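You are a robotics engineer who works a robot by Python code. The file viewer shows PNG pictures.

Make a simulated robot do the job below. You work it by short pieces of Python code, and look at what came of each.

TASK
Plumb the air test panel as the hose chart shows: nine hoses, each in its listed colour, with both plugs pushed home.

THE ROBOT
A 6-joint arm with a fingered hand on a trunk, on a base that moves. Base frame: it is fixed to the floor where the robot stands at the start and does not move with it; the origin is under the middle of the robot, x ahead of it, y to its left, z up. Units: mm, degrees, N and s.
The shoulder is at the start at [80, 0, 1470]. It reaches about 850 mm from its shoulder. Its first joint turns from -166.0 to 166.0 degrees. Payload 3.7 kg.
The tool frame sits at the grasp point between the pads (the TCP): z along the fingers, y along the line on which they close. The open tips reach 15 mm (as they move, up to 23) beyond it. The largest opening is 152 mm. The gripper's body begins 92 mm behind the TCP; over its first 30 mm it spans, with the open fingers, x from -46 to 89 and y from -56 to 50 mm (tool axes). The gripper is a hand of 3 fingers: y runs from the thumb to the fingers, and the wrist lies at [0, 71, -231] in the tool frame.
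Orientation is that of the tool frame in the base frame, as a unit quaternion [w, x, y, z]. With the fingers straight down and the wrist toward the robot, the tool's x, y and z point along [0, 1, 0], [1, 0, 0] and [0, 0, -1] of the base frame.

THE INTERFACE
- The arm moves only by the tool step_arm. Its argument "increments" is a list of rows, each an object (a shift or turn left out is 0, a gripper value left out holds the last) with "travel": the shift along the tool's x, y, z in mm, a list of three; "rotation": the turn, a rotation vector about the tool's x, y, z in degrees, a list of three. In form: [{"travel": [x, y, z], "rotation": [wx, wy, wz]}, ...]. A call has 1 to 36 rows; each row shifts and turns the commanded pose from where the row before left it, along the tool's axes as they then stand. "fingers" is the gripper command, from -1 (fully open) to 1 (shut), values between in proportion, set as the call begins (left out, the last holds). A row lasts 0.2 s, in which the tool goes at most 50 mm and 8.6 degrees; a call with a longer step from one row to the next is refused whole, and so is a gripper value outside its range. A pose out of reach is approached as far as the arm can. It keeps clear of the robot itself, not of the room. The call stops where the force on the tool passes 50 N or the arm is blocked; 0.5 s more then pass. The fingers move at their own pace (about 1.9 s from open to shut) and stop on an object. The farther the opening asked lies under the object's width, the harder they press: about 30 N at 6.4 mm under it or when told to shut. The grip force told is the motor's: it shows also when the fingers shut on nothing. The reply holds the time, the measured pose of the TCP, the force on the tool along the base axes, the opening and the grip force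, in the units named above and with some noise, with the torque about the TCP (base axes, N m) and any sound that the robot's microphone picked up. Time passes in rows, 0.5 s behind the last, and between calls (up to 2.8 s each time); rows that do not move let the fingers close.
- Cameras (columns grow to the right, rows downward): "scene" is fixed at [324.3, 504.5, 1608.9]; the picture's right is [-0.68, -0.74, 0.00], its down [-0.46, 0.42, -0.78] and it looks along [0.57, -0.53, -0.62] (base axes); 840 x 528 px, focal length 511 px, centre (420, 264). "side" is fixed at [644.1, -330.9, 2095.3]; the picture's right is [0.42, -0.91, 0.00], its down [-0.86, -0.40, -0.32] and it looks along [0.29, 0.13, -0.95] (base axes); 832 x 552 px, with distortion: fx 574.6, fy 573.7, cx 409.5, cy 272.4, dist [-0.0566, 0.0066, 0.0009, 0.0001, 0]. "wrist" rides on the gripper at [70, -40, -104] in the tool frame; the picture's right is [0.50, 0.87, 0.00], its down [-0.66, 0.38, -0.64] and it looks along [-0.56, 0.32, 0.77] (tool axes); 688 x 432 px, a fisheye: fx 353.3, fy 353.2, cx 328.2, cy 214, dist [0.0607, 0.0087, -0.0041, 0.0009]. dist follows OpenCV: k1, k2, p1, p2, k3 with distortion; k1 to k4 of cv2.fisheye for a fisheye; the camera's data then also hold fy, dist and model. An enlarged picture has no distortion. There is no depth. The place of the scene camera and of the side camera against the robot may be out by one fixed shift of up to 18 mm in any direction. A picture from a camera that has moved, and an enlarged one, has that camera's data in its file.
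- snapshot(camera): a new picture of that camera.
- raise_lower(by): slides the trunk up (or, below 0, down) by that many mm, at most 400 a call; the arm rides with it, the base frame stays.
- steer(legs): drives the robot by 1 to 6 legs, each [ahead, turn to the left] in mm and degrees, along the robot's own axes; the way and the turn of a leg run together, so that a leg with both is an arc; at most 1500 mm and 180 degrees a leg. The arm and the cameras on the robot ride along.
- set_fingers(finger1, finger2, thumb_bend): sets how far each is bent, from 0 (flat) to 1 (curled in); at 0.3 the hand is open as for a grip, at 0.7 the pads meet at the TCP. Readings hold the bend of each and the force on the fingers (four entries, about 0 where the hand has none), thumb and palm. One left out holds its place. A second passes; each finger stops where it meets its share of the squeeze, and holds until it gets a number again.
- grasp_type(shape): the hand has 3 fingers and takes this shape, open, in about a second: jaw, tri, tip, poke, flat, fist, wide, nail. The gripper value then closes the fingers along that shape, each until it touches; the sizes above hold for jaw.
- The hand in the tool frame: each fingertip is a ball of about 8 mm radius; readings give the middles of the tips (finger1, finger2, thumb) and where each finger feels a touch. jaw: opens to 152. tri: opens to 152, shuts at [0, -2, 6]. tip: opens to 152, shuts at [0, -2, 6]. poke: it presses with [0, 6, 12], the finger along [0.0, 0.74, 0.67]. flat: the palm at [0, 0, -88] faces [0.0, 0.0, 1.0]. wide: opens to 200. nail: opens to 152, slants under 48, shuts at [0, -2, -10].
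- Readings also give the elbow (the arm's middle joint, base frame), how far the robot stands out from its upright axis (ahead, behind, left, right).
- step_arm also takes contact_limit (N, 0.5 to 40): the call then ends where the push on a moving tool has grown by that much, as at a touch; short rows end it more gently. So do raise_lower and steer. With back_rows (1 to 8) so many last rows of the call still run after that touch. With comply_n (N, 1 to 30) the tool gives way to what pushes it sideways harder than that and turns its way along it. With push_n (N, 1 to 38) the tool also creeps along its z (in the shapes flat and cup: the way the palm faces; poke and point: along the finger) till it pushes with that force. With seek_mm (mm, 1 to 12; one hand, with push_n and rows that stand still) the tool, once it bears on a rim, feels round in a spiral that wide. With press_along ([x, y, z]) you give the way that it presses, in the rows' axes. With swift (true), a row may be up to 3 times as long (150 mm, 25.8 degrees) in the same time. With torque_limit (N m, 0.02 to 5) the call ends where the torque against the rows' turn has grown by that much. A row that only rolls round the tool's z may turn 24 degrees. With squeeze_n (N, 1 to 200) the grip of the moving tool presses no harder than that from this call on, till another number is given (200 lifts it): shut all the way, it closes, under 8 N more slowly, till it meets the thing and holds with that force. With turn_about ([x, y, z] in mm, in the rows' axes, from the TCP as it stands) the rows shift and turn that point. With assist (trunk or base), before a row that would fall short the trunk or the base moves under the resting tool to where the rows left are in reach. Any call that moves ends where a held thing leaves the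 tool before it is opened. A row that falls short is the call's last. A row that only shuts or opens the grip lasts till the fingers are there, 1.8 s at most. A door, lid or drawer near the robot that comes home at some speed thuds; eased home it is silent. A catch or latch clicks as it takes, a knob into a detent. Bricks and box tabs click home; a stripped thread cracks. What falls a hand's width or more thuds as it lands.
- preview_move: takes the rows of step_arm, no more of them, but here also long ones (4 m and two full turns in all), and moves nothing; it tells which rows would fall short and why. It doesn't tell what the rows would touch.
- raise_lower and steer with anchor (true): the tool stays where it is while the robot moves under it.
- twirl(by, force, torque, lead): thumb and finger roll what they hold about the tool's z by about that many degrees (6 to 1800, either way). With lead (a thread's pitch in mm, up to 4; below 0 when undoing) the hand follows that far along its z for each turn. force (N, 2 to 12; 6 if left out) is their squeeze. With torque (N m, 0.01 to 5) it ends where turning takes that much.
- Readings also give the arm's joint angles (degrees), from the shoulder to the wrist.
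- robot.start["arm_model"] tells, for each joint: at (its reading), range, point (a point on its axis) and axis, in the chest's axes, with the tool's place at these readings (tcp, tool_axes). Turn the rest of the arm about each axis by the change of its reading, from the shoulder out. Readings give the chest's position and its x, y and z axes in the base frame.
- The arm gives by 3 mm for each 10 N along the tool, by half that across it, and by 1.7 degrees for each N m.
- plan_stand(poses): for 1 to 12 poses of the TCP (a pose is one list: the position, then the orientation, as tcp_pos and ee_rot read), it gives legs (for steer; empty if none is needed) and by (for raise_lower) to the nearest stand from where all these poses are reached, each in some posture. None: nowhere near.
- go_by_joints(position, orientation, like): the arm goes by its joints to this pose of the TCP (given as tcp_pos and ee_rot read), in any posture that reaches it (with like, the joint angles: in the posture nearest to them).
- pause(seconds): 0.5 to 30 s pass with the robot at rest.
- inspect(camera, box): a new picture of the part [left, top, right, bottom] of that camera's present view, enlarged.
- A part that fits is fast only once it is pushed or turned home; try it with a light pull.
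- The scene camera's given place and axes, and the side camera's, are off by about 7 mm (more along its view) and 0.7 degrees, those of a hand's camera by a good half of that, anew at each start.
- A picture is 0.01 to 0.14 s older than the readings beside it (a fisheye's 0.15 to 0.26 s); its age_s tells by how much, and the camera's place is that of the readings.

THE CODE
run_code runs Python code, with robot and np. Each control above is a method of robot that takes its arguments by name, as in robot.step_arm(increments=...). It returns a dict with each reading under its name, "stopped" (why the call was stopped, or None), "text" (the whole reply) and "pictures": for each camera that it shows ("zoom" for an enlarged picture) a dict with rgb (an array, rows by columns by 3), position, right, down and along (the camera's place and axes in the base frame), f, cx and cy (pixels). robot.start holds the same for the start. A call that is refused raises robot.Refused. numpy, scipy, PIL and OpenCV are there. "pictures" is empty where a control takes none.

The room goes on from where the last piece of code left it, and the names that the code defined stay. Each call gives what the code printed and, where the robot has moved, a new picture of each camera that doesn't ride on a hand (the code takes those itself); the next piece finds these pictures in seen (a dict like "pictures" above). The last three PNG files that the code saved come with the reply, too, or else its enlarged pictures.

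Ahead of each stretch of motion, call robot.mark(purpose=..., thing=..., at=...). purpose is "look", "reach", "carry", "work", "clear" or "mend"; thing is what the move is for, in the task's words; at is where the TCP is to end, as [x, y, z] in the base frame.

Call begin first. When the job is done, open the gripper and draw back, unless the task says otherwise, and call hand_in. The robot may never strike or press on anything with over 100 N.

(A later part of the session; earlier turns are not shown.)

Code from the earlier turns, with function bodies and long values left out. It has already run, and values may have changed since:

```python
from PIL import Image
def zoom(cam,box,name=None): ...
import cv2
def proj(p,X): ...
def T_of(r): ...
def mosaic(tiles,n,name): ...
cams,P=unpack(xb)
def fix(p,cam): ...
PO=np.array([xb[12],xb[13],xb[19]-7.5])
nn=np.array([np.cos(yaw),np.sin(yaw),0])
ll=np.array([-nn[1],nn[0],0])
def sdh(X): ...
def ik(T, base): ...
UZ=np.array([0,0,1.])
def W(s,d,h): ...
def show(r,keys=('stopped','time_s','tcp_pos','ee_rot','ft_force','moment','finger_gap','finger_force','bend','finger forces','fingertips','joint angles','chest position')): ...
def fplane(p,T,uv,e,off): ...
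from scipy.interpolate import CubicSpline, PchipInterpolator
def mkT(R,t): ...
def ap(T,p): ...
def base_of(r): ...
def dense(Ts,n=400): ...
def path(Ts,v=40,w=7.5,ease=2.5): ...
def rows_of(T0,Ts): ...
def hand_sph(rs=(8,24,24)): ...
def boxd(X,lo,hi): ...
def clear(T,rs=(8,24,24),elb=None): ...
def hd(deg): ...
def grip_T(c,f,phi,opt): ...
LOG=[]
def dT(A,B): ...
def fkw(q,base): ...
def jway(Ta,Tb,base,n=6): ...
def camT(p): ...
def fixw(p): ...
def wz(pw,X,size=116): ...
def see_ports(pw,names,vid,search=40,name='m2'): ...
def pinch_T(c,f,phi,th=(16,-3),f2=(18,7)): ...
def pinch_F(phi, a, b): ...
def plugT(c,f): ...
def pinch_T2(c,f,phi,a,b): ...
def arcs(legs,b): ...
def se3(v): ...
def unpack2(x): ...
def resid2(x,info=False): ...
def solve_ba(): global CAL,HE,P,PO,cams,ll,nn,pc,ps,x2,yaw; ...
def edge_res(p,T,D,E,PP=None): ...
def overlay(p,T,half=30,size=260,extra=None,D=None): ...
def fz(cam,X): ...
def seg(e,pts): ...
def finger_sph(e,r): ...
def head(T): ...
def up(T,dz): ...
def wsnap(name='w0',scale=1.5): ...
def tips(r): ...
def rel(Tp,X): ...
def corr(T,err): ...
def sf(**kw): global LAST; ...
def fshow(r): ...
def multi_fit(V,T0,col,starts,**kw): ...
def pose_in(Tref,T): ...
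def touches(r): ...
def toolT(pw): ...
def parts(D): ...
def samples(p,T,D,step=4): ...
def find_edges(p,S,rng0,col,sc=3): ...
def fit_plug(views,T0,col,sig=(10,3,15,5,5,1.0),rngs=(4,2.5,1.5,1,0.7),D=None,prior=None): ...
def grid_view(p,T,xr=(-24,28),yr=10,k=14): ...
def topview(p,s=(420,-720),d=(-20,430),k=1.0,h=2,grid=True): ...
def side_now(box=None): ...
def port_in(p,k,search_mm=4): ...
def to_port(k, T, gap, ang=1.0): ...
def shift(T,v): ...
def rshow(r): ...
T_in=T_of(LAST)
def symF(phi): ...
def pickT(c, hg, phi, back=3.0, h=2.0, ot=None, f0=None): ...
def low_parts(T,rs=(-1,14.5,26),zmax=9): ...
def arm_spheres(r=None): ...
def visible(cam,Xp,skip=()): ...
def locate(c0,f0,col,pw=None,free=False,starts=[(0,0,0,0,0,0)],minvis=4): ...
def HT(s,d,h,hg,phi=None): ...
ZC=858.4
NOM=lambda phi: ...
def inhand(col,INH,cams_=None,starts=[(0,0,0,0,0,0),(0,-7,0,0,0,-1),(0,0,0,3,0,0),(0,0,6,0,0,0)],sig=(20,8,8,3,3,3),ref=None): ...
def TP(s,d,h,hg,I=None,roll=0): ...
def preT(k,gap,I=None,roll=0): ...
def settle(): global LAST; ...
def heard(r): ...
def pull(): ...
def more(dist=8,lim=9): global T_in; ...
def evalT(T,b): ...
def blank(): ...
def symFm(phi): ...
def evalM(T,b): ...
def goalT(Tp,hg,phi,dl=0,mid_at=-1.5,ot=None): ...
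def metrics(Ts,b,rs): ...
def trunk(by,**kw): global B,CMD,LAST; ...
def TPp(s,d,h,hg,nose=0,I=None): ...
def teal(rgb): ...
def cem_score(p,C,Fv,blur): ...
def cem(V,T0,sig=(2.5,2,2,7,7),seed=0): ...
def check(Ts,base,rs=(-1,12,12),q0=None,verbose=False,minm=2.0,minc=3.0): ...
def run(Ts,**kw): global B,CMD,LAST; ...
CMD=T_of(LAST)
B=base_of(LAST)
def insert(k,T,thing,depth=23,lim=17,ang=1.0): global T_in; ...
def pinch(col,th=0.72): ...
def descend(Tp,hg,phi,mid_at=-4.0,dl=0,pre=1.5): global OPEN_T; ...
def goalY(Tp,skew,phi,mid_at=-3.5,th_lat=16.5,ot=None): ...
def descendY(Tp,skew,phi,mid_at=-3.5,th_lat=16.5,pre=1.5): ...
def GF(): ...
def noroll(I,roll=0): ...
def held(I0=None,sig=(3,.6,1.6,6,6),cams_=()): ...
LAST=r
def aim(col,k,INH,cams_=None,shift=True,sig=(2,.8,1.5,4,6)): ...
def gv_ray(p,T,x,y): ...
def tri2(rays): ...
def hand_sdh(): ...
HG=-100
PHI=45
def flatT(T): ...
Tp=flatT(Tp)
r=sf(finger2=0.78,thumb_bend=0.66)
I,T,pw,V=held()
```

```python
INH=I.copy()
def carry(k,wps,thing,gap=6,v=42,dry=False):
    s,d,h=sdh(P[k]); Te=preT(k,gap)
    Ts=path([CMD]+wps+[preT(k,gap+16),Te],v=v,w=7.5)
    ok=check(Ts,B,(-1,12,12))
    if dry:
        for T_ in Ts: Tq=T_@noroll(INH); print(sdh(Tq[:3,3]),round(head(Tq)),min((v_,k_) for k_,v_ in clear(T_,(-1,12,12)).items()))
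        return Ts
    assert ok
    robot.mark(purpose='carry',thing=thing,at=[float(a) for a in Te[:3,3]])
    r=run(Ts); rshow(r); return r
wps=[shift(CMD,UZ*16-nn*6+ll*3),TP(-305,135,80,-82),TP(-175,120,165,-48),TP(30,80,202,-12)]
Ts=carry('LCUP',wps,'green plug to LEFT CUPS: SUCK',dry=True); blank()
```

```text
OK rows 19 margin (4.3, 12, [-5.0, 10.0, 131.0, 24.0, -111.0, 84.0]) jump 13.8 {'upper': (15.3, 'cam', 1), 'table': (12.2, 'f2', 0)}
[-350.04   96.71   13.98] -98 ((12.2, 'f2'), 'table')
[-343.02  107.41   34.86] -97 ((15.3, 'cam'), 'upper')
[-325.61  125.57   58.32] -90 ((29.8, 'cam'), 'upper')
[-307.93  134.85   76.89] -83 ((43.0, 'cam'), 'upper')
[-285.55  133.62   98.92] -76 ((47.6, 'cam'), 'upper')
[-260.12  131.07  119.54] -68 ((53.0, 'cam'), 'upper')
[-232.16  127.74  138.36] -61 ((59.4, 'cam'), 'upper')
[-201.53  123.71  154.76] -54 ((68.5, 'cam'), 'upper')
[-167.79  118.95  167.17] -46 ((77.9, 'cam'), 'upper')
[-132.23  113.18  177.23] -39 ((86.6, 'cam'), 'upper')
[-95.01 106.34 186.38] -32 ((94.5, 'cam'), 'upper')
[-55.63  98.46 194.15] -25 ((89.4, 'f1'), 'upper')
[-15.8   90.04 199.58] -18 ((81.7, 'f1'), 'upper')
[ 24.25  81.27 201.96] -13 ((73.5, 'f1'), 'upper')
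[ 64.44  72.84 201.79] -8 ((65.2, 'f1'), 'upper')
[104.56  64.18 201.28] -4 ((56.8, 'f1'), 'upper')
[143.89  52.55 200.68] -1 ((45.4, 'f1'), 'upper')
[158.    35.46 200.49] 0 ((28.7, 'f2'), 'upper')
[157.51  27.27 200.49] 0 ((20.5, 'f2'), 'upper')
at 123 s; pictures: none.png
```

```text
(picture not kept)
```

```python
wps=[shift(CMD,UZ*16-nn*6+ll*3),TP(-305,135,80,-82),TPp(-175,115,160,-48,3),TPp(30,70,192,-12,4)]
r=carry('LCUP',wps,'green plug to LEFT CUPS: SUCK')
I,T,pw,V=aim('g','LCUP',INH)
```

```text
OK rows 19 margin (10.4, 15, [-20.0, 16.0, 120.0, 22.0, -105.0, 82.0]) jump 13.8 {'upper': (15.4, 'cam', 1), 'table': (12.2, 'f2', 0)}
stop:  | F(n,l,z) [-1.17  0.27 -0.6 ] | grip 21.5 19.9 | tips [[-11.0, 6.7, 5.0], [0.5, -10.1, 4.4]] | ['touch: [-, [-9.4, 1.4, 9.1], [-3.7, -7.8, 9.2]]']
 port off [-0.69  0.23]; port off [0.43 0.27]; port off [0.01 0.  ];['side', 'scene']
   [15.3, 19.4, 10.7] to port: pos [-23.5   -0.85  -2.83] yaw -7.0 pitch(nose down) -5.5 TIP [-2.75 -3.4  -0.8 ]
   [15.5, 19.1, 10.7] to port: pos [-23.48  -0.86  -2.85] yaw -7.0 pitch(nose down) -5.6 TIP [-2.74 -3.39 -0.79]
 in pinch pos [ 3.1   0.12 -8.23] yaw -2.8 pitch(nose down) -8.3
at 127 s; pictures: scene, side, m1.png
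```

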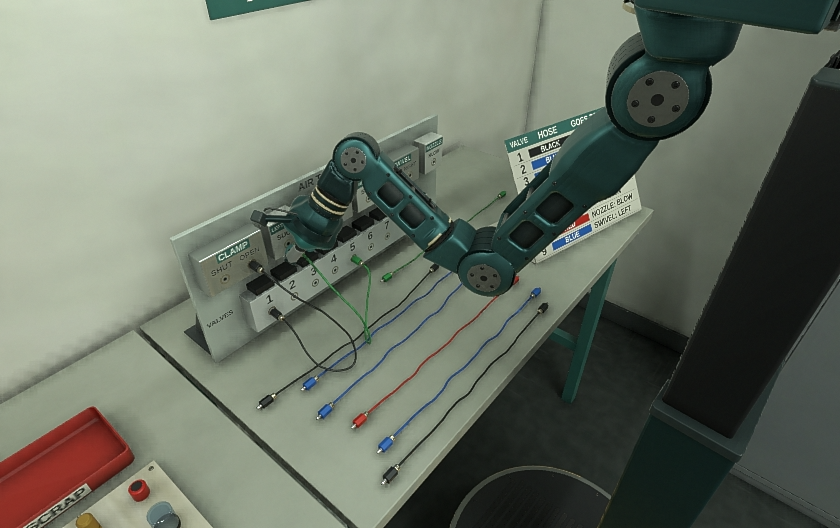

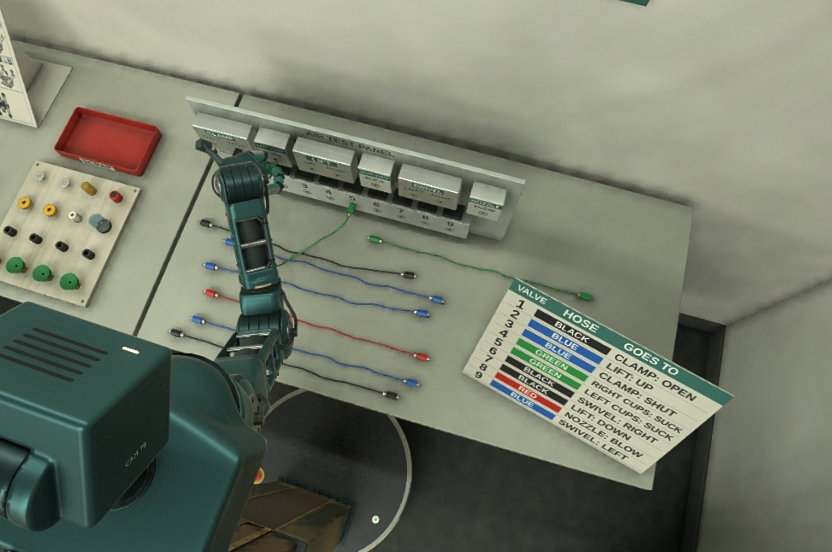

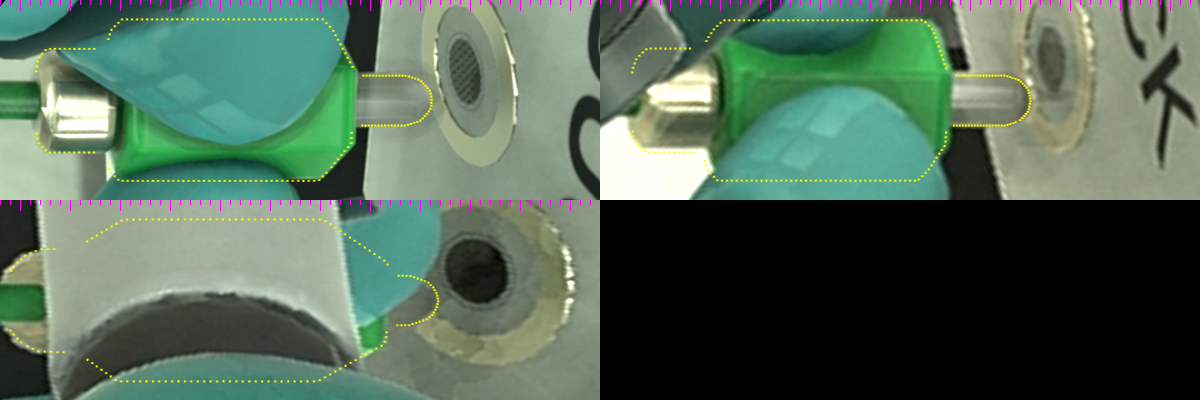

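```python
INH=I.copy()
assert check([to_port('LCUP',T,2.5),to_port('LCUP',T,-9)],B,(-1,12,12))
ok=insert('LCUP',T,'the green plug',depth=18,lim=16); print(ok)
I,T,pw,V=aim('g','LCUP',INH,cams_=['side'],shift=False)
```

```text
OK rows 2 margin (4.9, 0, [-21.0, 28.0, 105.0, 30.0, -110.0, 78.0]) jump 2.8 {'upper': (6.8, 'f2', 1)}
Traceback (most recent call last):
  File "code112", line 4, in <module>
    ok=insert('LCUP',T,'the green plug',depth=18,lim=16); print(ok)
  File "code73", line 8, in insert
    r=run(Ts,contact_limit=lim); rshow(r); T_in=T_of(r); print('f1 force',r['finger forces'][0],'tip depth by TCP',round((T_in[:3,3]-Tb[:3,3])@nn-gap,1))
  File "code69", line 21, in run
    r=robot.step_arm(increments=rows_of(CMD,part),**kw); LAST=r; LOG.append(r); B=base_of(r)
Refused: row 1 steps farther than a row can; nothing moved
at 127 s; pictures: scene, side
```

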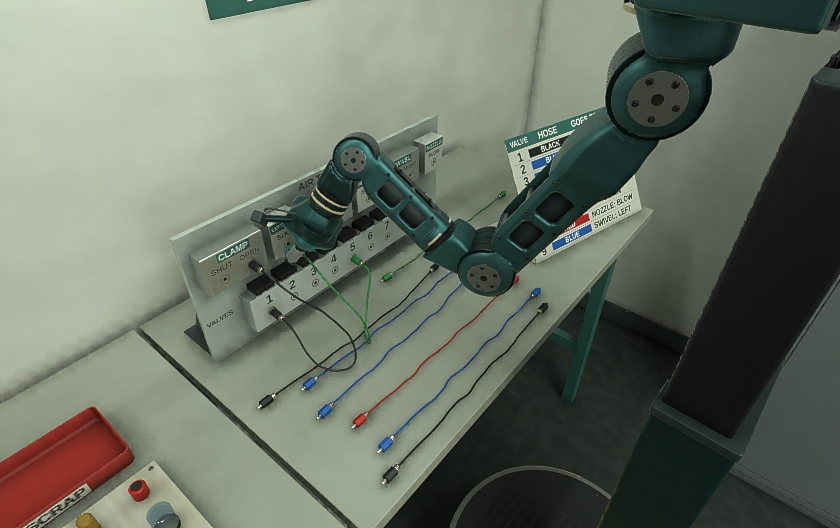

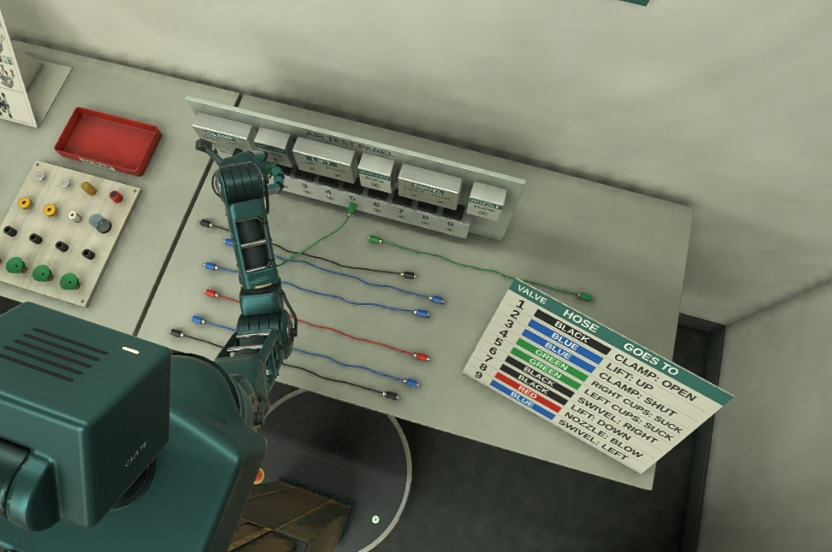

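```python
def insert(k,T,thing,depth=18,lim=16,ang=1.0):
    global T_in
    Tb=T_of(LAST); gap=-(ap(T,[21,0,0])-P[k])@nn
    Tg=to_port(k,T,1,ang); T2=to_port(k,T,2.5,ang)
    assert check([T2,shift(Tg,nn*9)],B,(-1,12,12))
    Ts=path([CMD,T2],v=3.5,w=3.5,ease=0)+[Tg]+[shift(Tg,nn*a) for a in np.arange(1.6,depth+.1,2.1)]
    robot.mark(purpose='work',thing='push %s home in %s'%(thing,NAME.get(k,'valve '+k)),at=[float(a) for a in shift(Tg,nn*10)[:3,3]])
    r=run(Ts,contact_limit=lim); rshow(r); T_in=T_of(r); print('f1 force',r['finger forces'][0],'tip depth by TCP',round((T_in[:3,3]-shift(Tg,nn)[:3,3])@nn+(CMD0ERR@nn if False else 0),1))
    return bool(heard(r))
NAME={'OPEN':'CLAMP: OPEN','SHUT':'CLAMP: SHUT','UP':'LIFT: UP','DOWN':'LIFT: DOWN','LCUP':'LEFT CUPS: SUCK','RCUP':'RIGHT CUPS: SUCK','LEFT':'SWIVEL: LEFT','RIGHT':'SWIVEL: RIGHT','BLOW':'NOZZLE: BLOW'}
ok=insert('LCUP',T,'the green plug',depth=17,lim=16,ang=.85); print(ok)
I,T,pw,V=aim('g','LCUP',INH,cams_=['side'],shift=False)
```

```text
OK rows 2 margin (6.0, 0, [-22.0, 28.0, 106.0, 29.0, -109.0, 79.0]) jump 2.6 {'upper': (8.2, 'f2', 1)}
stop:  | F(n,l,z) [-10.75   1.11   0.1 ] | grip 18.7 20.0 | tips [[-11.4, 6.9, 5.0], [0.5, -10.1, 4.4]] | ['touch: [-, [-11.8, 2.0, 8.9], [-4.4, -9.0, 10.3]]', 'heard: snap']
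f1 force 0.0 tip depth by TCP 12.1
True
 port off [1.08 1.36]; port off [-4.14  2.54];['side']
   [14.6, 13.4] to port: pos [-9.45 -0.76  2.59] yaw -0.2 pitch(nose down) -4.4 TIP [11.49 -0.85  4.21]
   [14.6, 13.4] to port: pos [-9.42 -0.68  2.67] yaw -0.6 pitch(nose down) -4.0 TIP [11.53 -0.88  4.14]
 in pinch pos [ 4.96 -0.07 -6.49] yaw -1.3 pitch(nose down) -12.2
at 130 s; pictures: scene, side, m1.png
```

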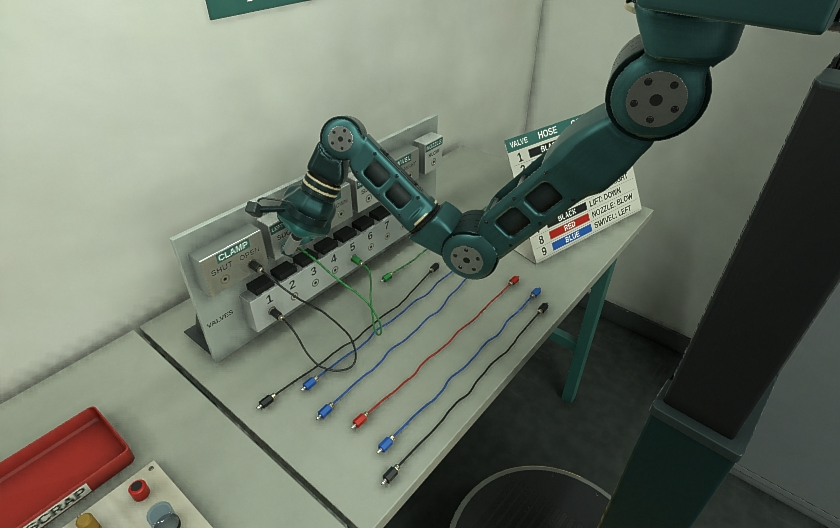

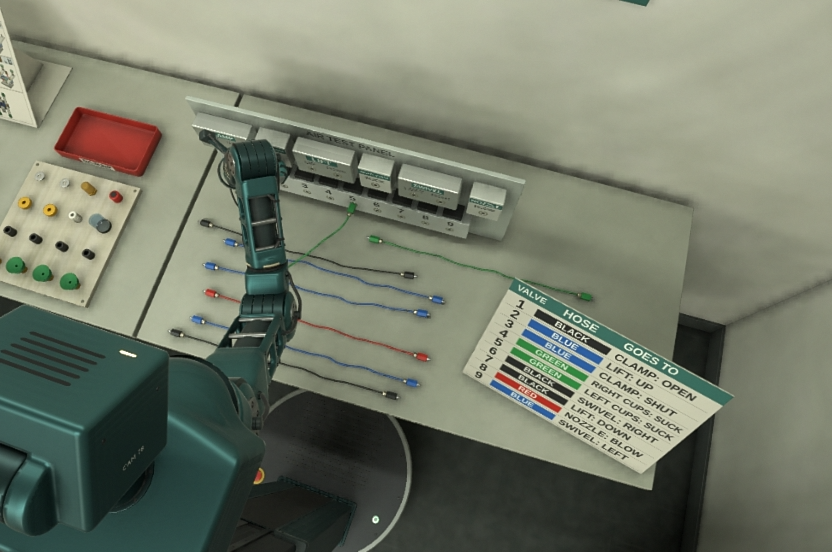

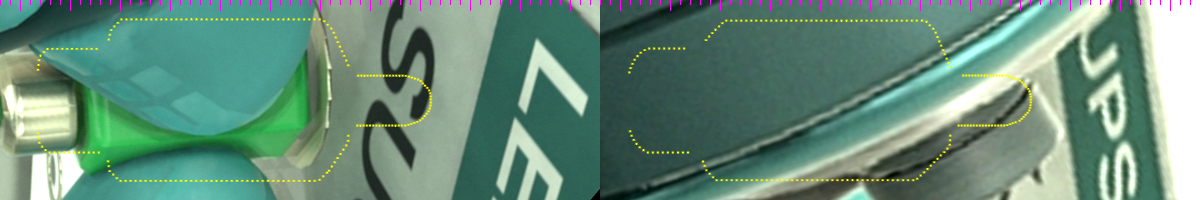

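```python
robot.mark(purpose='work',thing='light pull on the green plug in LEFT CUPS: SUCK',at=[float(a) for a in T_of(LAST)[:3,3]])
print(pull())
for phi in(40,45,50,55):
    Tq=HT(0,15,82,0,phi); S,N=hand_sph((-1,12,12)); X=ap(Tq,S[:,:3])
    print(phi)
    for n in('f1','f2','th','palm','flange','wrist','cam'):
        idx=[i for i,a in enumerate(N) if a==n]; Y=np.array([sdh(X[i]) for i in idx])
        print('  ',n,'s',Y[:,0].min().round(),Y[:,0].max().round(),'d',Y[:,1].min().round(),Y[:,1].max().round(),'h',Y[:,2].min().round(),Y[:,2].max().round(),'r',S[idx,3].max())
a=zoom('scene',[200,200,460,400]); Image.fromarray(a['rgb']).save('a.png')
```

```text
pull 5.8 N, moved -1.6 []
True
40
   f1 s -0.0 0.0 d 14.0 59.0 h 113.0 185.0 r 13.0
   f2 s -43.0 -10.0 d 13.0 86.0 h 82.0 150.0 r 13.0
   th s 10.0 53.0 d 22.0 86.0 h 88.0 150.0 r 13.0
   palm s -37.0 37.0 d 51.0 121.0 h 146.0 210.0 r 45.0
   flange s -19.0 -19.0 d 115.0 115.0 h 230.0 230.0 r 42.0
   wrist s -61.0 -40.0 d 125.0 134.0 h 260.0 290.0 r 50.0
   cam s 50.0 70.0 d 54.0 69.0 h 202.0 204.0 r 22.0
45
   f1 s -0.0 0.0 d 19.0 62.0 h 110.0 182.0 r 13.0
   f2 s -43.0 -10.0 d 13.0 92.0 h 82.0 144.0 r 13.0
   th s 10.0 53.0 d 23.0 92.0 h 86.0 144.0 r 13.0
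   palm s -37.0 37.0 d 60.0 128.0 h 138.0 205.0 r 45.0
   flange s -19.0 -19.0 d 128.0 128.0 h 221.0 221.0 r 42.0
   wrist s -61.0 -40.0 d 140.0 151.0 h 250.0 279.0 r 50.0
   cam s 50.0 70.0 d 65.0 79.0 h 197.0 200.0 r 22.0
50
   f1 s -0.0 0.0 d 24.0 64.0 h 106.0 178.0 r 13.0
   f2 s -43.0 -10.0 d 13.0 97.0 h 82.0 137.0 r 13.0
   th s 10.0 53.0 d 24.0 97.0 h 85.0 137.0 r 13.0
   palm s -37.0 37.0 d 70.0 133.0 h 129.0 200.0 r 45.0
   flange s -19.0 -19.0 d 139.0 139.0 h 210.0 210.0 r 42.0
   wrist s -61.0 -40.0 d 154.0 168.0 h 238.0 267.0 r 50.0
   cam s 50.0 70.0 d 75.0 89.0 h 191.0 195.0 r 22.0
55
   f1 s -0.0 0.0 d 29.0 70.0 h 101.0 174.0 r 13.0
   f2 s -43.0 -10.0 d 13.0 101.0 h 82.0 129.0 r 13.0
   th s 10.0 53.0 d 24.0 101.0 h 83.0 129.0 r 13.0
   palm s -37.0 37.0 d 79.0 138.0 h 120.0 193.0 r 45.0
   flange s -19.0 -19.0 d 150.0 150.0 h 199.0 199.0 r 42.0
   wrist s -61.0 -40.0 d 167.0 183.0 h 226.0 252.0 r 50.0
   cam s 50.0 70.0 d 85.0 98.0 h 184.0 190.0 r 22.0
at 132 s; pictures: scene, side, a.png
```

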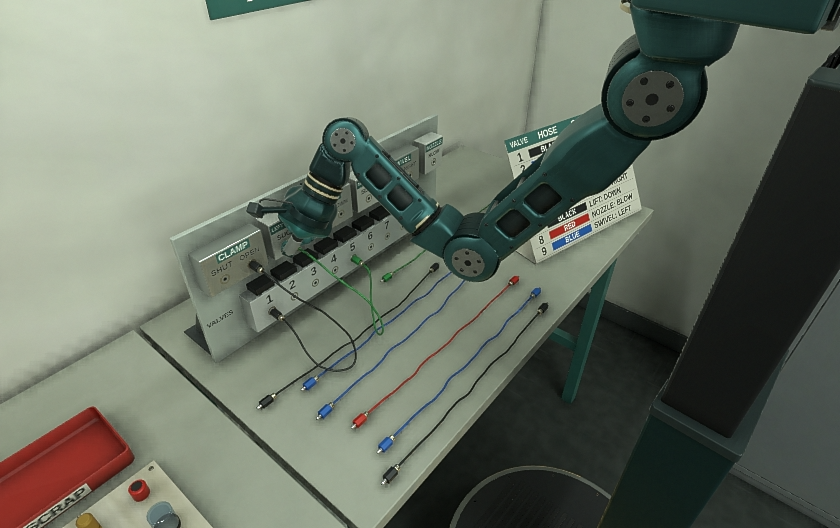

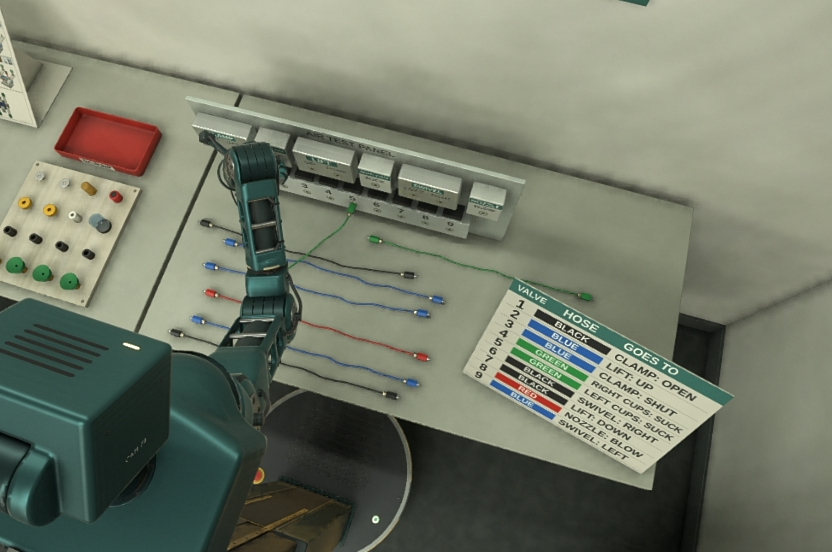

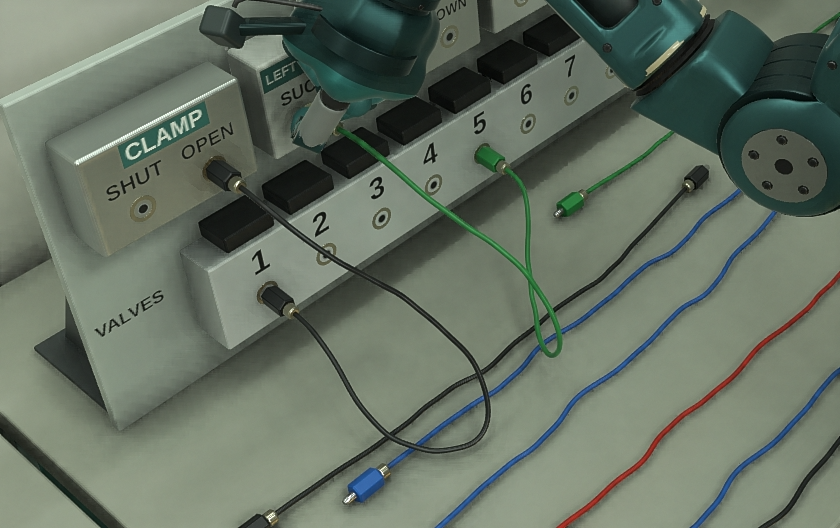

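```python
from scipy.optimize import least_squares
from scipy import ndimage as ndi
def SD(X): v=np.atleast_2d(X)-PO; return np.stack([v@ll,-v@nn,v[:,2]],1)
def WW(Y): Y=np.atleast_2d(Y); return PO+np.outer(Y[:,0],ll)-np.outer(Y[:,1],nn)+np.outer(Y[:,2],UZ)
def cmask(rgb,col):
    a=cv2.GaussianBlur(rgb.astype(np.float32),(0,0),.7); R,G,Bc=a[...,0],a[...,1],a[...,2]; S=R+G+Bc+1
    if col=='g': m=((G-R)/S>.13)&((G-Bc)/S>.12)
    elif col=='b': m=((Bc-R)/S>.16)&((Bc-G)/S>.07)
    elif col=='r': m=((R-G)/S>.18)
    else:
        cl=cv2.morphologyEx(S,cv2.MORPH_CLOSE,np.ones((11,11),np.uint8)); m=(S<.62*cl)&((a.max(2)-a.min(2))<22)
    return m
def rod_fit(Y0,col,views,free=False,L=460.,wd=1.0,gb=1.0,ends=None):
    # Y0: (N,3) start in sdh; ends: (p0,t0,p1,t1)
    N=len(Y0); l=L/(N-1); DT=[]
    for p in views:
        m=cmask(p['rgb'],col); DT.append(ndi.distance_transform_edt(~m)-0.5*np.minimum(ndi.distance_transform_edt(m),4)+2)
    def res(x,cap):
        Y=x.reshape(-1,3); p0,t0,p1,t1=ends
        Z=np.vstack([p0-t0*l,Y,p1+t1*l]) if p1 is not None else np.vstack([p0-t0*l,Y])
        r=[(np.linalg.norm(np.diff(Y,axis=0),axis=1)-l)*2,(Y[0]-p0)*3,(Z[2:]-2*Z[1:-1]+Z[:-2]).ravel()*.35,np.minimum(Y[:,2]-2,0)*2,gb*.16*np.sqrt(np.maximum(Y[:,2],0)+30)]
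        if p1 is not None: r.append((Y[-1]-p1)*3)
        if cap:
            Ym=np.vstack([Y,(Y[1:]+Y[:-1])/2]); X=WW(Ym)
            for p,D in zip(views,DT):
                uv=proj(p,X); sc=p['f']/np.linalg.norm(X-p['position'],axis=1)
                d=ndi.map_coordinates(D,[uv[:,1],uv[:,0]],order=1,cval=200)/sc
                r.append(wd*.8*cap*np.tanh(d/cap))
        return np.concatenate(r)
    x=Y0.ravel()
    for cap in ((0,) if not views else (25,10,4)): x=least_squares(res,x,args=(cap,),max_nfev=40,diff_step=None,x_scale=5.).x
    return x.reshape(-1,3)
def resample(Y,N=24):
    Y=np.array(Y,float); u=np.r_[0,np.cumsum(np.linalg.norm(np.diff(Y,axis=0),axis=1))]; return PchipInterpolator(u,Y)(np.linspace(0,u[-1],N))
def port_end(k): return sdh(P[k])+np.array([0,30,0.])
OUT=np.array([0,1,0.])
def loop_fit(a,b,col,views,Y0=None,**kw):
    p0,p1=port_end(a),port_end(b)
    if Y0 is None:
        m=(p0+p1)/2; Y0=resample([p0,p0+[0,60,-20],(p0+m)/2+[0,130,-55],m+[0,175,-65],(p1+m)/2+[0,130,-45],p1+[0,60,-20],p1])
        Y0=rod_fit(Y0,col,[],ends=(p0,OUT,p1,-OUT),**kw)
    return rod_fit(resample(Y0),col,views,ends=(p0,OUT,p1,-OUT),**kw)
def draw_hoses(p,H,name=None):
    im=p['rgb'].copy()
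    for Y in H:
        for u in proj(p,WW(resample(Y,47))):
            if np.all(np.abs(u)<3000): cv2.circle(im,(int(u[0]*8),int(u[1]*8)),12,(255,255,0),-1,cv2.LINE_AA,3)
    if name: Image.fromarray(im).save(name+'.png')
    return im
va=fix(zoom('scene',[200,200,460,400]),'scene'); vb=side_now([170,110,420,330]); vw=fixw(wsnap(None))
HO={}
HO['1']=loop_fit('1','OPEN','k',[va,vw]); HO['5']=loop_fit('5','LCUP','g',[va,vb,vw])
for k in HO: print(k,HO[k].round().astype(int).tolist())
draw_hoses(va,HO.values(),'a'); draw_hoses(vb,HO.values(),'b'); draw_hoses(vw,HO.values(),'c');
```

```text
1 [[221, 30, 75], [221, 50, 72], [224, 69, 67], [228, 86, 58], [231, 102, 47], [231, 118, 35], [229, 133, 23], [221, 149, 14], [208, 163, 9], [193, 173, 8], [208, 162, 12], [222, 148, 17], [229, 132, 26], [233, 118, 39], [237, 107, 56], [239, 102, 75], [242, 97, 95], [243, 93, 114], [238, 89, 134], [232, 85, 153], [231, 80, 172], [235, 67, 187], [237, 50, 197], [238, 30, 200]]
5 [[0, 30, 75], [6, 49, 72], [16, 66, 67], [29, 80, 60], [42, 92, 51], [55, 104, 41], [66, 117, 32], [78, 133, 26], [90, 149, 26], [102, 163, 33], [112, 172, 49], [118, 176, 67], [122, 178, 87], [123, 174, 107], [127, 165, 124], [136, 155, 140], [144, 146, 155], [152, 137, 172], [159, 126, 186], [162, 109, 197], [161, 90, 202], [158, 70, 205], [157, 50, 203], [157, 30, 201]]
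at 132 s; pictures: a.png, b.png, c.png
```

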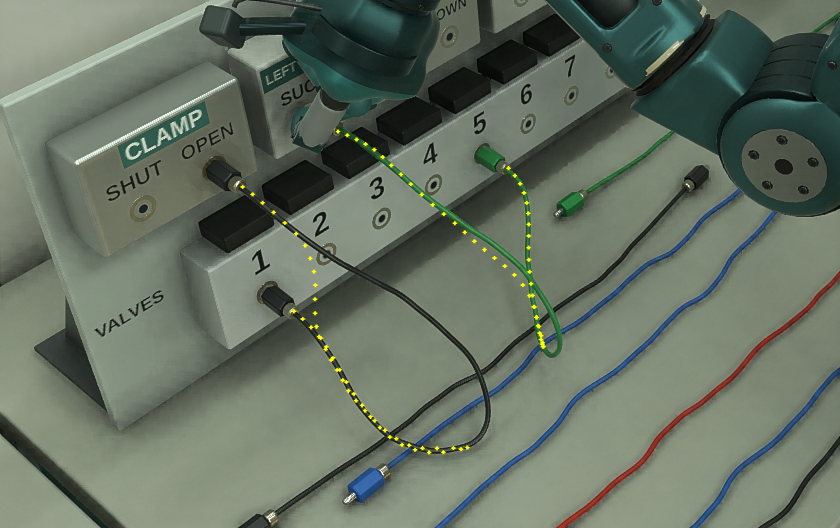

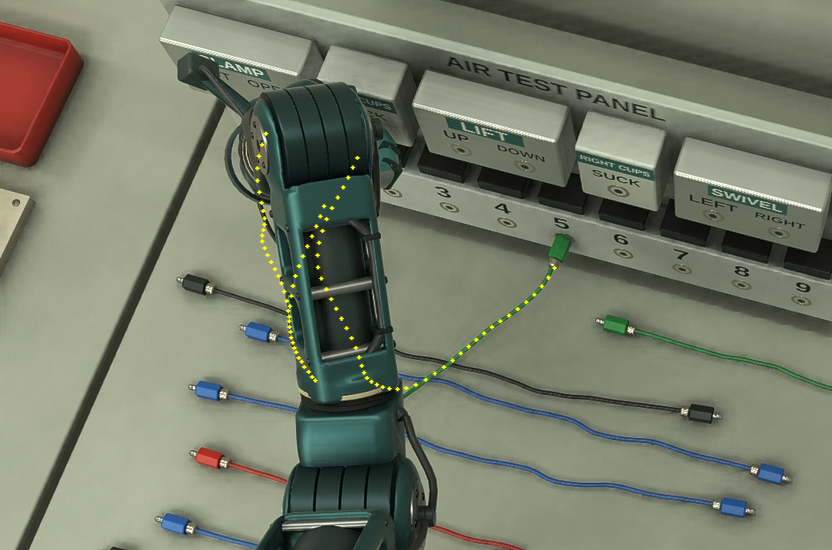

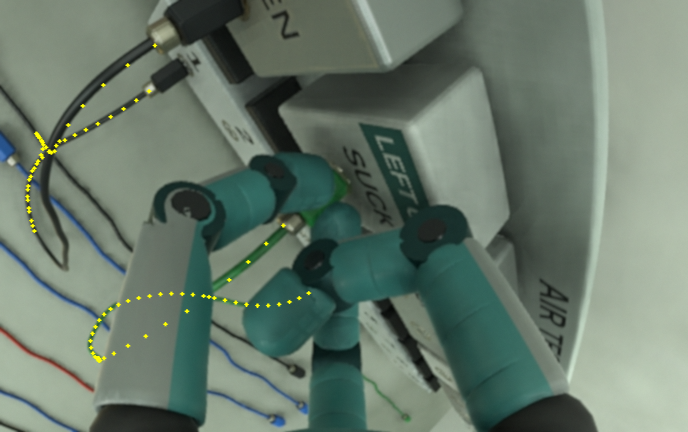

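```python
def segd(Pq,U):
    A=U[:-1]; D=U[1:]-A; t=np.clip(((Pq[:,None]-A)*D).sum(2)/np.maximum((D*D).sum(1),1e-9),0,1); return np.linalg.norm(Pq[:,None]-A-t[...,None]*D,axis=2).min(1)
def rod_clicks(Y0,ends,full,part=(),L=460.,gb=1.0):
    # full: [(view, ordered polyline of the whole hose)], part: [(view, loose points)]
    N=len(Y0); l=L/(N-1)
    def rs2(c,n):
        c=np.array(c,float); u=np.r_[0,np.cumsum(np.linalg.norm(np.diff(c,axis=0),axis=1))]; return PchipInterpolator(u,c)(np.linspace(0,u[-1],n))
    F=[(p,rs2(c,20)) for p,c in full]
    def res(x,st):
        Y=x.reshape(-1,3); p0,t0,p1,t1=ends
        Z=np.vstack([p0-t0*l,Y]+([p1+t1*l] if t1 is not None else []))
        r=[(np.linalg.norm(np.diff(Y,axis=0),axis=1)-l)*1.5,(Y[0]-p0)*3,(Z[2:]-2*Z[1:-1]+Z[:-2]).ravel()*.35,np.minimum(Y[:,2]-2,0)*2,gb*.16*np.sqrt(np.maximum(Y[:,2],0)+30)]
        if p1 is not None: r.append((Y[-1]-p1)*3)
        X=WW(Y)
        for p,c in F:
            U=proj(p,X); sc=p['f']/np.linalg.norm(X.mean(0)-p['position'])
            r.append(((rs2(U,20)-c).ravel()*(.5 if st==0 else .1))/sc)
            if st: r.append(segd(c,U)/sc)
        if st:
            for p,c in part:
                U=proj(p,X); sc=p['f']/np.linalg.norm(X.mean(0)-p['position']); r.append(segd(np.array(c,float),U)/sc)
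        return np.concatenate(r)
    x=np.array(Y0).ravel()
    for st in(0,1): x=least_squares(res,x,args=(st,),max_nfev=40,x_scale=5.).x
    return x.reshape(-1,3)
def loop0(a,b):
    p0,p1=port_end(a),port_end(b); m=(p0+p1)/2
    return resample([p0,p0+[0,60,-20],(p0+m)/2+[0,140,-55],m+[0,185,-65],(p1+m)/2+[0,140,-35],p1+[0,60,-10],p1]),(p0,OUT,p1,-OUT)
Y0,e=loop0('1','OPEN')
HO['1']=rod_clicks(Y0,e,[(va,[(293,313),(320,340),(348,390),(385,435),(440,452),(478,441),(489,405),(476,365),(440,325),(390,287),(330,257),(280,220),(240,187)])],[(vw,[(150,50),(110,70),(75,105),(52,145),(45,190),(58,230),(65,266),(40,245),(27,200),(40,165),(90,127),(130,103)])])
Y0,e=loop0('5','LCUP')
HO['5']=rod_clicks(Y0,e,[(va,[(505,168),(524,190),(529,240),(532,300),(540,340),(554,356),(560,335),(548,300),(520,268),(470,230),(420,192),(380,160),(340,131)])],[(vb,[(540,285),(495,325),(450,362),(408,394)]),(vw,[(270,238),(240,266),(215,288)])])
for k in HO: print(k,HO[k].round().astype(int).tolist())
draw_hoses(va,HO.values(),'a'); draw_hoses(vb,HO.values(),'b'); draw_hoses(vw,HO.values(),'c');
```

```text
1 [[221, 30, 75], [222, 50, 69], [224, 69, 61], [228, 86, 50], [232, 103, 38], [231, 118, 25], [224, 133, 13], [211, 146, 3], [196, 160, 1], [177, 166, 2], [165, 168, 17], [161, 165, 36], [163, 159, 56], [168, 153, 74], [175, 146, 92], [184, 139, 110], [193, 131, 126], [203, 123, 142], [214, 113, 155], [225, 101, 168], [232, 86, 179], [237, 69, 189], [240, 50, 197], [238, 30, 200]]
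5 [[0, 30, 75], [6, 49, 73], [15, 65, 65], [27, 77, 54], [40, 87, 43], [52, 100, 32], [64, 114, 25], [77, 128, 20], [88, 145, 19], [98, 162, 24], [105, 177, 35], [108, 186, 52], [109, 189, 72], [112, 185, 92], [115, 176, 109], [120, 164, 125], [127, 150, 138], [134, 135, 149], [139, 120, 160], [145, 103, 171], [149, 86, 181], [152, 68, 190], [154, 50, 197], [157, 30, 201]]
at 132 s; pictures: a.png, b.png, c.png
```

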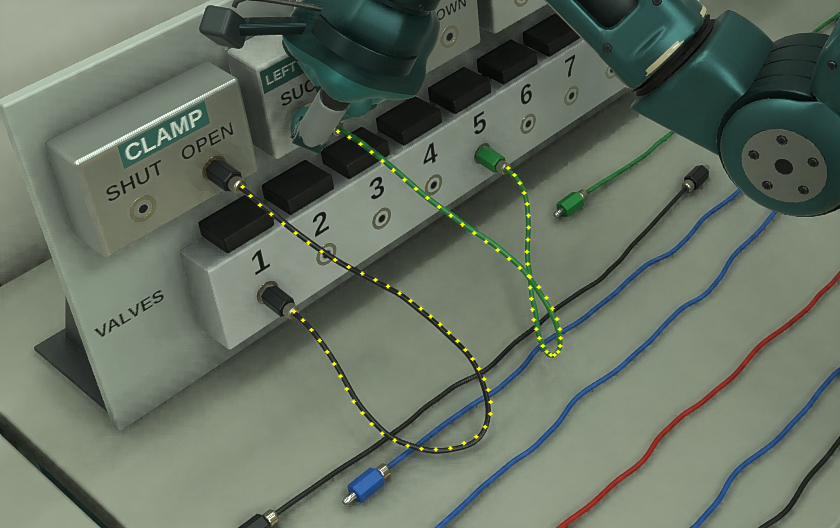

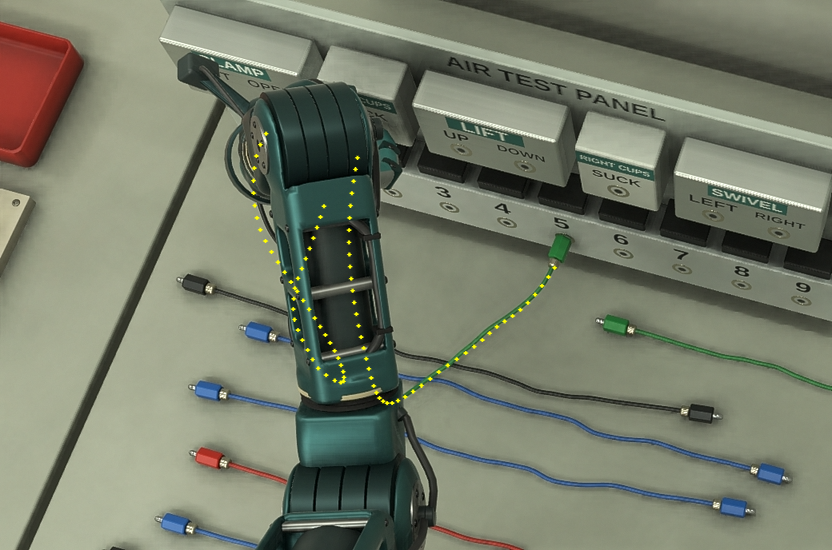

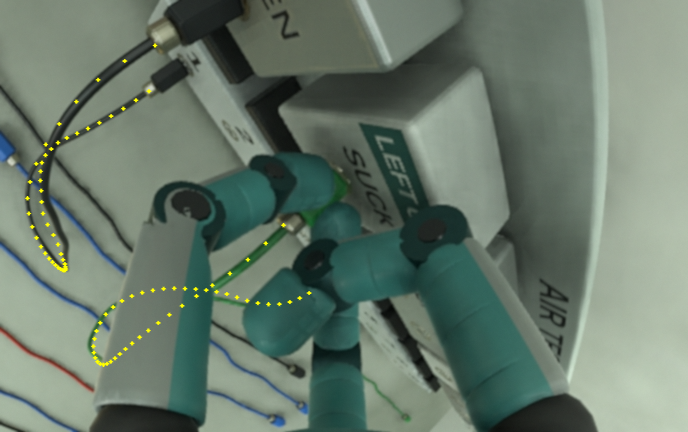

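```python
def hose_clear(T,rs=(-1,12,12),H=None,skip=()):
    S,N=hand_sph(rs); Y=SD(ap(T,S[:,:3])); o={}
    for k,h in (HO if H is None else H).items():
        if k in skip: continue
        hh=resample(h,70); d=np.linalg.norm(Y[:,None]-hh[None],axis=2)-S[:,3:4]-2; i,j=np.unravel_index(d.argmin(),d.shape); o[k]=(int(round(d[i,j])),N[i],int(j*460/69))
    return o
def VT(k,roll,phi,gap=-9,I=None):
    I=symF(phi)@mkT(np.eye(3),[3,0,-7.5]) if I is None else I
    return plugT(P[k]-(21+gap)*nn,nn)@se3(np.array([roll,0,0,0,0,0.]))@np.linalg.inv(I)
print(sdh(VT('4',30,45)[:3,3]+VT('4',30,45)[:3,2]*-100))
for k in '234':
    for phi in(45,55):
        for roll in(-30,0,15,30,45,60,75):
            Tq=VT(k,roll,phi); print(k,phi,roll,evalT(Tq,B),hose_clear(Tq))
blank()
```

```text
[ 11.67  83.8  150.46]
2 45 -30 (31, (6.0, 'f2'), 'manif') {'1': (-33, 'palm', 373), '5': (16, 'palm', 400)}
2 45 0 (39, (6.0, 'f2'), 'manif') {'1': (-14, 'cam', 426), '5': (-17, 'palm', 386)}
2 45 15 (44, (6.0, 'f2'), 'manif') {'1': (20, 'cam', 426), '5': (-26, 'palm', 380)}
2 45 30 (47, (6.0, 'f2'), 'manif') {'1': (33, 'th', 0), '5': (-12, 'palm', 353)}
2 45 45 (45, (6.0, 'f2'), 'manif') {'1': (41, 'th', 0), '5': (2, 'palm', 360)}
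2 45 60 (39, (6.0, 'f2'), 'manif') {'1': (50, 'th', 0), '5': (20, 'palm', 326)}
2 45 75 None {'1': (57, 'th', 0), '5': (13, 'palm', 66)}
2 55 -30 (40, (5.9, 'f2'), 'manif') {'1': (-31, 'palm', 353), '5': (14, 'palm', 380)}
2 55 0 (51, (5.9, 'f2'), 'manif') {'1': (-15, 'cam', 406), '5': (-17, 'palm', 366)}
2 55 15 (55, (5.9, 'f2'), 'manif') {'1': (10, 'palm', 333), '5': (-33, 'palm', 353)}
2 55 30 (59, (5.9, 'f2'), 'manif') {'1': (22, 'palm', 313), '5': (-27, 'palm', 346)}
2 55 45 (57, (5.9, 'f2'), 'manif') {'1': (33, 'palm', 300), '5': (-11, 'palm', 326)}
2 55 60 (49, (5.9, 'f2'), 'manif') {'1': (41, 'palm', 273), '5': (4, 'palm', 306)}
2 55 75 (34, (5.9, 'f2'), 'manif') {'1': (43, 'palm', 266), '5': (17, 'palm', 286)}
3 45 -30 (28, (6.0, 'f2'), 'manif') {'1': (2, 'palm', 346), '5': (-21, 'palm', 380)}
3 45 0 (35, (6.0, 'f2'), 'manif') {'1': (34, 'cam', 420), '5': (-12, 'palm', 366)}
3 45 15 (38, (6.0, 'f2'), 'manif') {'1': (62, 'th', 320), '5': (-1, 'cam', 433)}
3 45 30 (39, (6.0, 'f2'), 'manif') {'1': (70, 'th', 320), '5': (28, 'cam', 426)}
3 45 45 (37, (6.0, 'f2'), 'manif') {'1': (79, 'th', 320), '5': (21, 'f2', 60)}
3 45 60 (31, (6.0, 'f2'), 'manif') {'1': (89, 'th', 313), '5': (11, 'f2', 66)}
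3 45 75 None {'1': (101, 'th', 306), '5': (-1, 'f2', 73)}
3 55 -30 (38, (5.9, 'f2'), 'manif') {'1': (-3, 'cam', 360), '5': (-25, 'palm', 353)}
3 55 0 (47, (5.9, 'f2'), 'manif') {'1': (29, 'cam', 386), '5': (-15, 'palm', 346)}
3 55 15 (50, (5.9, 'f2'), 'manif') {'1': (55, 'th', 313), '5': (-4, 'cam', 413)}
3 55 30 (50, (5.9, 'f2'), 'manif') {'1': (64, 'th', 313), '5': (18, 'palm', 340)}
3 55 45 (47, (5.9, 'f2'), 'manif') {'1': (73, 'th', 320), '5': (21, 'f2', 73)}
3 55 60 (40, (5.9, 'f2'), 'manif') {'1': (82, 'th', 313), '5': (13, 'f2', 80)}
3 55 75 (28, (5.9, 'f2'), 'manif') {'1': (93, 'th', 313), '5': (5, 'f2', 86)}
4 45 -30 (27, (6.0, 'f2'), 'manif') {'1': (37, 'cam', 360), '5': (-16, 'palm', 366)}
4 45 0 (30, (6.0, 'f2'), 'manif') {'1': (87, 'cam', 366), '5': (5, 'cam', 426)}
4 45 15 (31, (6.0, 'f2'), 'manif') {'1': (99, 'th', 293), '5': (5, 'f2', 20)}
4 45 30 (31, (6.0, 'f2'), 'manif') {'1': (109, 'th', 300), '5': (-6, 'f2', 20)}
4 45 45 (28, (6.0, 'f2'), 'manif') {'1': (120, 'th', 300), '5': (-5, 'f2', 26)}
4 45 60 (23, (6.0, 'f2'), 'manif') {'1': (133, 'th', 293), '5': (1, 'f2', 40)}
4 45 75 None {'1': (146, 'th', 286), '5': (3, 'f1', 0)}
4 55 -30 (37, (5.9, 'f2'), 'manif') {'1': (25, 'cam', 340), '5': (-15, 'palm', 340)}
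4 55 0 (42, (5.9, 'f2'), 'manif') {'1': (75, 'cam', 346), '5': (2, 'cam', 400)}
4 55 15 (43, (5.9, 'f2'), 'manif') {'1': (95, 'th', 286), '5': (1, 'f2', 26)}
4 55 30 (41, (5.9, 'f2'), 'manif') {'1': (103, 'th', 293), '5': (-7, 'f2', 26)}
4 55 45 (38, (5.9, 'f2'), 'manif') {'1': (113, 'th', 293), '5': (-6, 'f2', 40)}
4 55 60 (32, (5.9, 'f2'), 'manif') {'1': (125, 'th', 293), '5': (-1, 'f2', 46)}
4 55 75 (19, (5.9, 'f2'), 'manif') {'1': (137, 'th', 286), '5': (2, 'f2', 60)}
at 132 s; pictures: none.png
```

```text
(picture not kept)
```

```python
ST=[(0,0,0,0,0,0),(0,0,0,5,0,0),(0,0,0,-5,0,0),(0,0,0,0,5,0),(0,0,0,0,-5,0)]
Tp,tiles=locate(W(259,144,7),hd(90),'b',starts=ST,minvis=-30)
Tb2,t2=locate(W(284,210,7),hd(90),'b',starts=ST); mosaic(tiles+t2,4,'m1')
Tp=flatT(Tp); Tb2=flatT(Tb2)
OT=np.array([[-11.6,6.6,5.9],[-0.3,-25.8,1.1]])
for Tq,nm in((Tp,'b3'),(Tb2,'b2')):
  for phi in(40,45):
    for hg in(45,52,60,70,90):
        G=goalT(Tq,hg,phi,mid_at=-4,ot=OT); print(nm,phi,hg,evalT(G,B),hose_clear(G,(-1,14,26)))
```

```text
plug at [260.44 142.44   7.08] heading 89.7 roll,pitch [-4.51  0.45] ['side', 'scene'] [90, 106] [0.08, 0.17]
plug at [283.29 209.19   6.99] heading 93.0 roll,pitch [-4.51  0.54] ['side', 'scene'] [96, 110] [0.09, 0.13]
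b3 40 45 (24, (121.6, 'f2'), 'manif') {'1': (-7, 'f2', 113), '5': (19, 'wrist', 326)}
b3 40 52 (19, (110.9, 'wrist'), 'upper') {'1': (-10, 'palm', 286), '5': (9, 'wrist', 340)}
b3 40 60 (15, (92.2, 'wrist'), 'upper') {'1': (-14, 'palm', 273), '5': (-1, 'flange', 326)}
b3 40 70 (10, (69.0, 'wrist'), 'upper') {'1': (-13, 'palm', 300), '5': (-14, 'flange', 340)}
b3 40 90 (7, (25.3, 'wrist'), 'upper') {'1': (-27, 'palm', 306), '5': (-33, 'wrist', 393)}
b3 45 45 (28, (121.9, 'f2'), 'manif') {'1': (-6, 'f2', 113), '5': (17, 'wrist', 313)}
b3 45 52 (23, (118.4, 'f2'), 'manif') {'1': (-10, 'palm', 280), '5': (5, 'flange', 306)}
b3 45 60 (18, (101.1, 'wrist'), 'upper') {'1': (-11, 'palm', 266), '5': (-8, 'flange', 313)}
b3 45 70 (13, (75.1, 'wrist'), 'upper') {'1': (-11, 'palm', 293), '5': (-23, 'flange', 326)}
b3 45 90 (8, (25.3, 'wrist'), 'upper') {'1': (-22, 'palm', 300), '5': (-33, 'wrist', 386)}
b2 40 45 (27, (186.8, 'f2'), 'manif') {'1': (46, 'f2', 160), '5': (74, 'wrist', 313)}
b2 40 52 (22, (177.4, 'wrist'), 'upper') {'1': (42, 'f2', 153), '5': (62, 'wrist', 320)}
b2 40 60 (17, (158.8, 'wrist'), 'upper') {'1': (38, 'f2', 160), '5': (49, 'wrist', 326)}
b2 40 70 (11, (135.5, 'wrist'), 'upper') {'1': (34, 'f2', 153), '5': (35, 'wrist', 346)}
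b2 40 90 (2, (91.9, 'wrist'), 'upper') {'1': (15, 'palm', 286), '5': (13, 'wrist', 380)}
b2 45 45 (32, (187.1, 'f2'), 'manif') {'1': (45, 'f2', 160), '5': (73, 'wrist', 300)}
b2 45 52 (26, (183.4, 'f2'), 'manif') {'1': (41, 'f2', 160), '5': (60, 'wrist', 293)}
b2 45 60 (20, (167.6, 'wrist'), 'upper') {'1': (35, 'f2', 160), '5': (45, 'wrist', 300)}
b2 45 70 (14, (141.6, 'wrist'), 'upper') {'1': (31, 'f2', 153), '5': (28, 'wrist', 313)}
b2 45 90 (4, (91.9, 'wrist'), 'upper') {'1': (11, 'palm', 280), '5': (1, 'wrist', 366)}
at 132 s; pictures: m1.png
```

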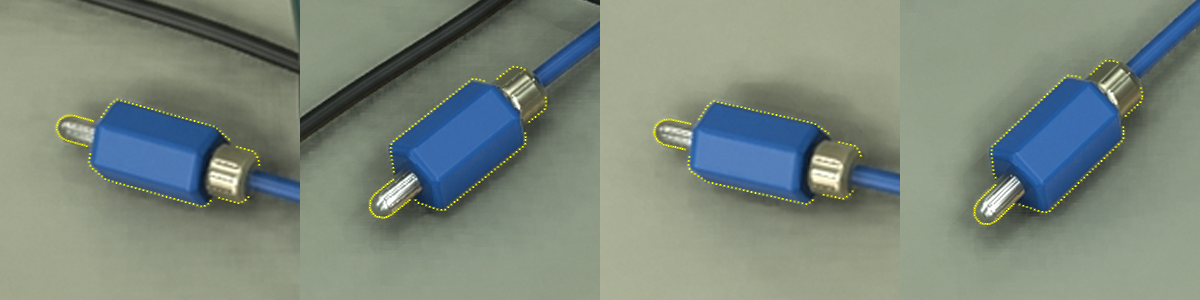

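```python
def showpath(Ts,I=None,rs=(-1,17,17),H=None,skip=()):
    for T_ in Ts:
        Tq=T_@(symF(PHI) if I is None else I); r=ik(T_,B)
        hc=hose_clear(T_,rs,H,skip)
        print(sdh(Tq[:3,3]).round(),round(head(Tq)),'m',int(r[0][1]) if r else None,min((v_,k_) for k_,v_ in clear(T_,rs).items()),{k:v for k,v in hc.items() if v[0]<15})
HG=54
Tg=goalT(Tp,HG,45,mid_at=-4,ot=OT)
C=CMD.copy(); print(hand_sdh())
wp=[C,shift(C,-nn*16+UZ*22),HT(185,130,235,14,45),HT(240,215,150,38,45),HT(258,190,60,52,45),up(Tg,20)]
Ts=path(wp,v=42,w=7.5); print(check(Ts,B,(-1,17,17))); showpath(Ts); blank()
```

```text
(array([157.89,  16.22, 208.52]), np.float64(3.577842110673761))
NOT OK rows 13 margin (0.7, 2, [-25.0, 22.0, 121.0, 30.0, -114.0, 82.0]) jump 11.9 {'upper': (16.7, 'f2', 0), 'table': (21.9, 'f2', 12)}
False
[157.  26. 217.] 4 m 4 ((16.7, 'f2'), 'upper') {'5': (12, 'f2', 460)}
[158.  42. 232.] 4 m 0 ((33.1, 'f2'), 'upper') {}
[168.  81. 234.] 7 m 0 ((70.7, 'f2'), 'upper') {}
[181. 118. 235.] 12 m 1 ((107.0, 'f2'), 'upper') {}
[196. 154. 229.] 18 m 1 ((141.5, 'f2'), 'upper') {}
[212. 184. 207.] 25 m 3 ((169.7, 'f2'), 'upper') {}
[228. 207. 179.] 32 m 7 ((169.2, 'f2'), 'table') {}
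[242. 215. 145.] 39 m 10 ((135.4, 'f2'), 'table') {}
[251. 208. 107.] 46 m 12 ((97.1, 'f2'), 'table') {}
[257. 195.  69.] 51 m 15 ((59.5, 'f2'), 'table') {}
[258. 166.  42.] 53 m 17 ((32.6, 'f2'), 'table') {'1': (11, 'f2', 260)}
[256. 144.  34.] 54 m 18 ((24.0, 'f2'), 'table') {'1': (-4, 'f2', 273)}
[255. 136.  31.] 54 m 18 ((21.9, 'f2'), 'table') {'1': (-8, 'f2', 273), '5': (12, 'flange', 320)}
at 132 s; pictures: none.png
```

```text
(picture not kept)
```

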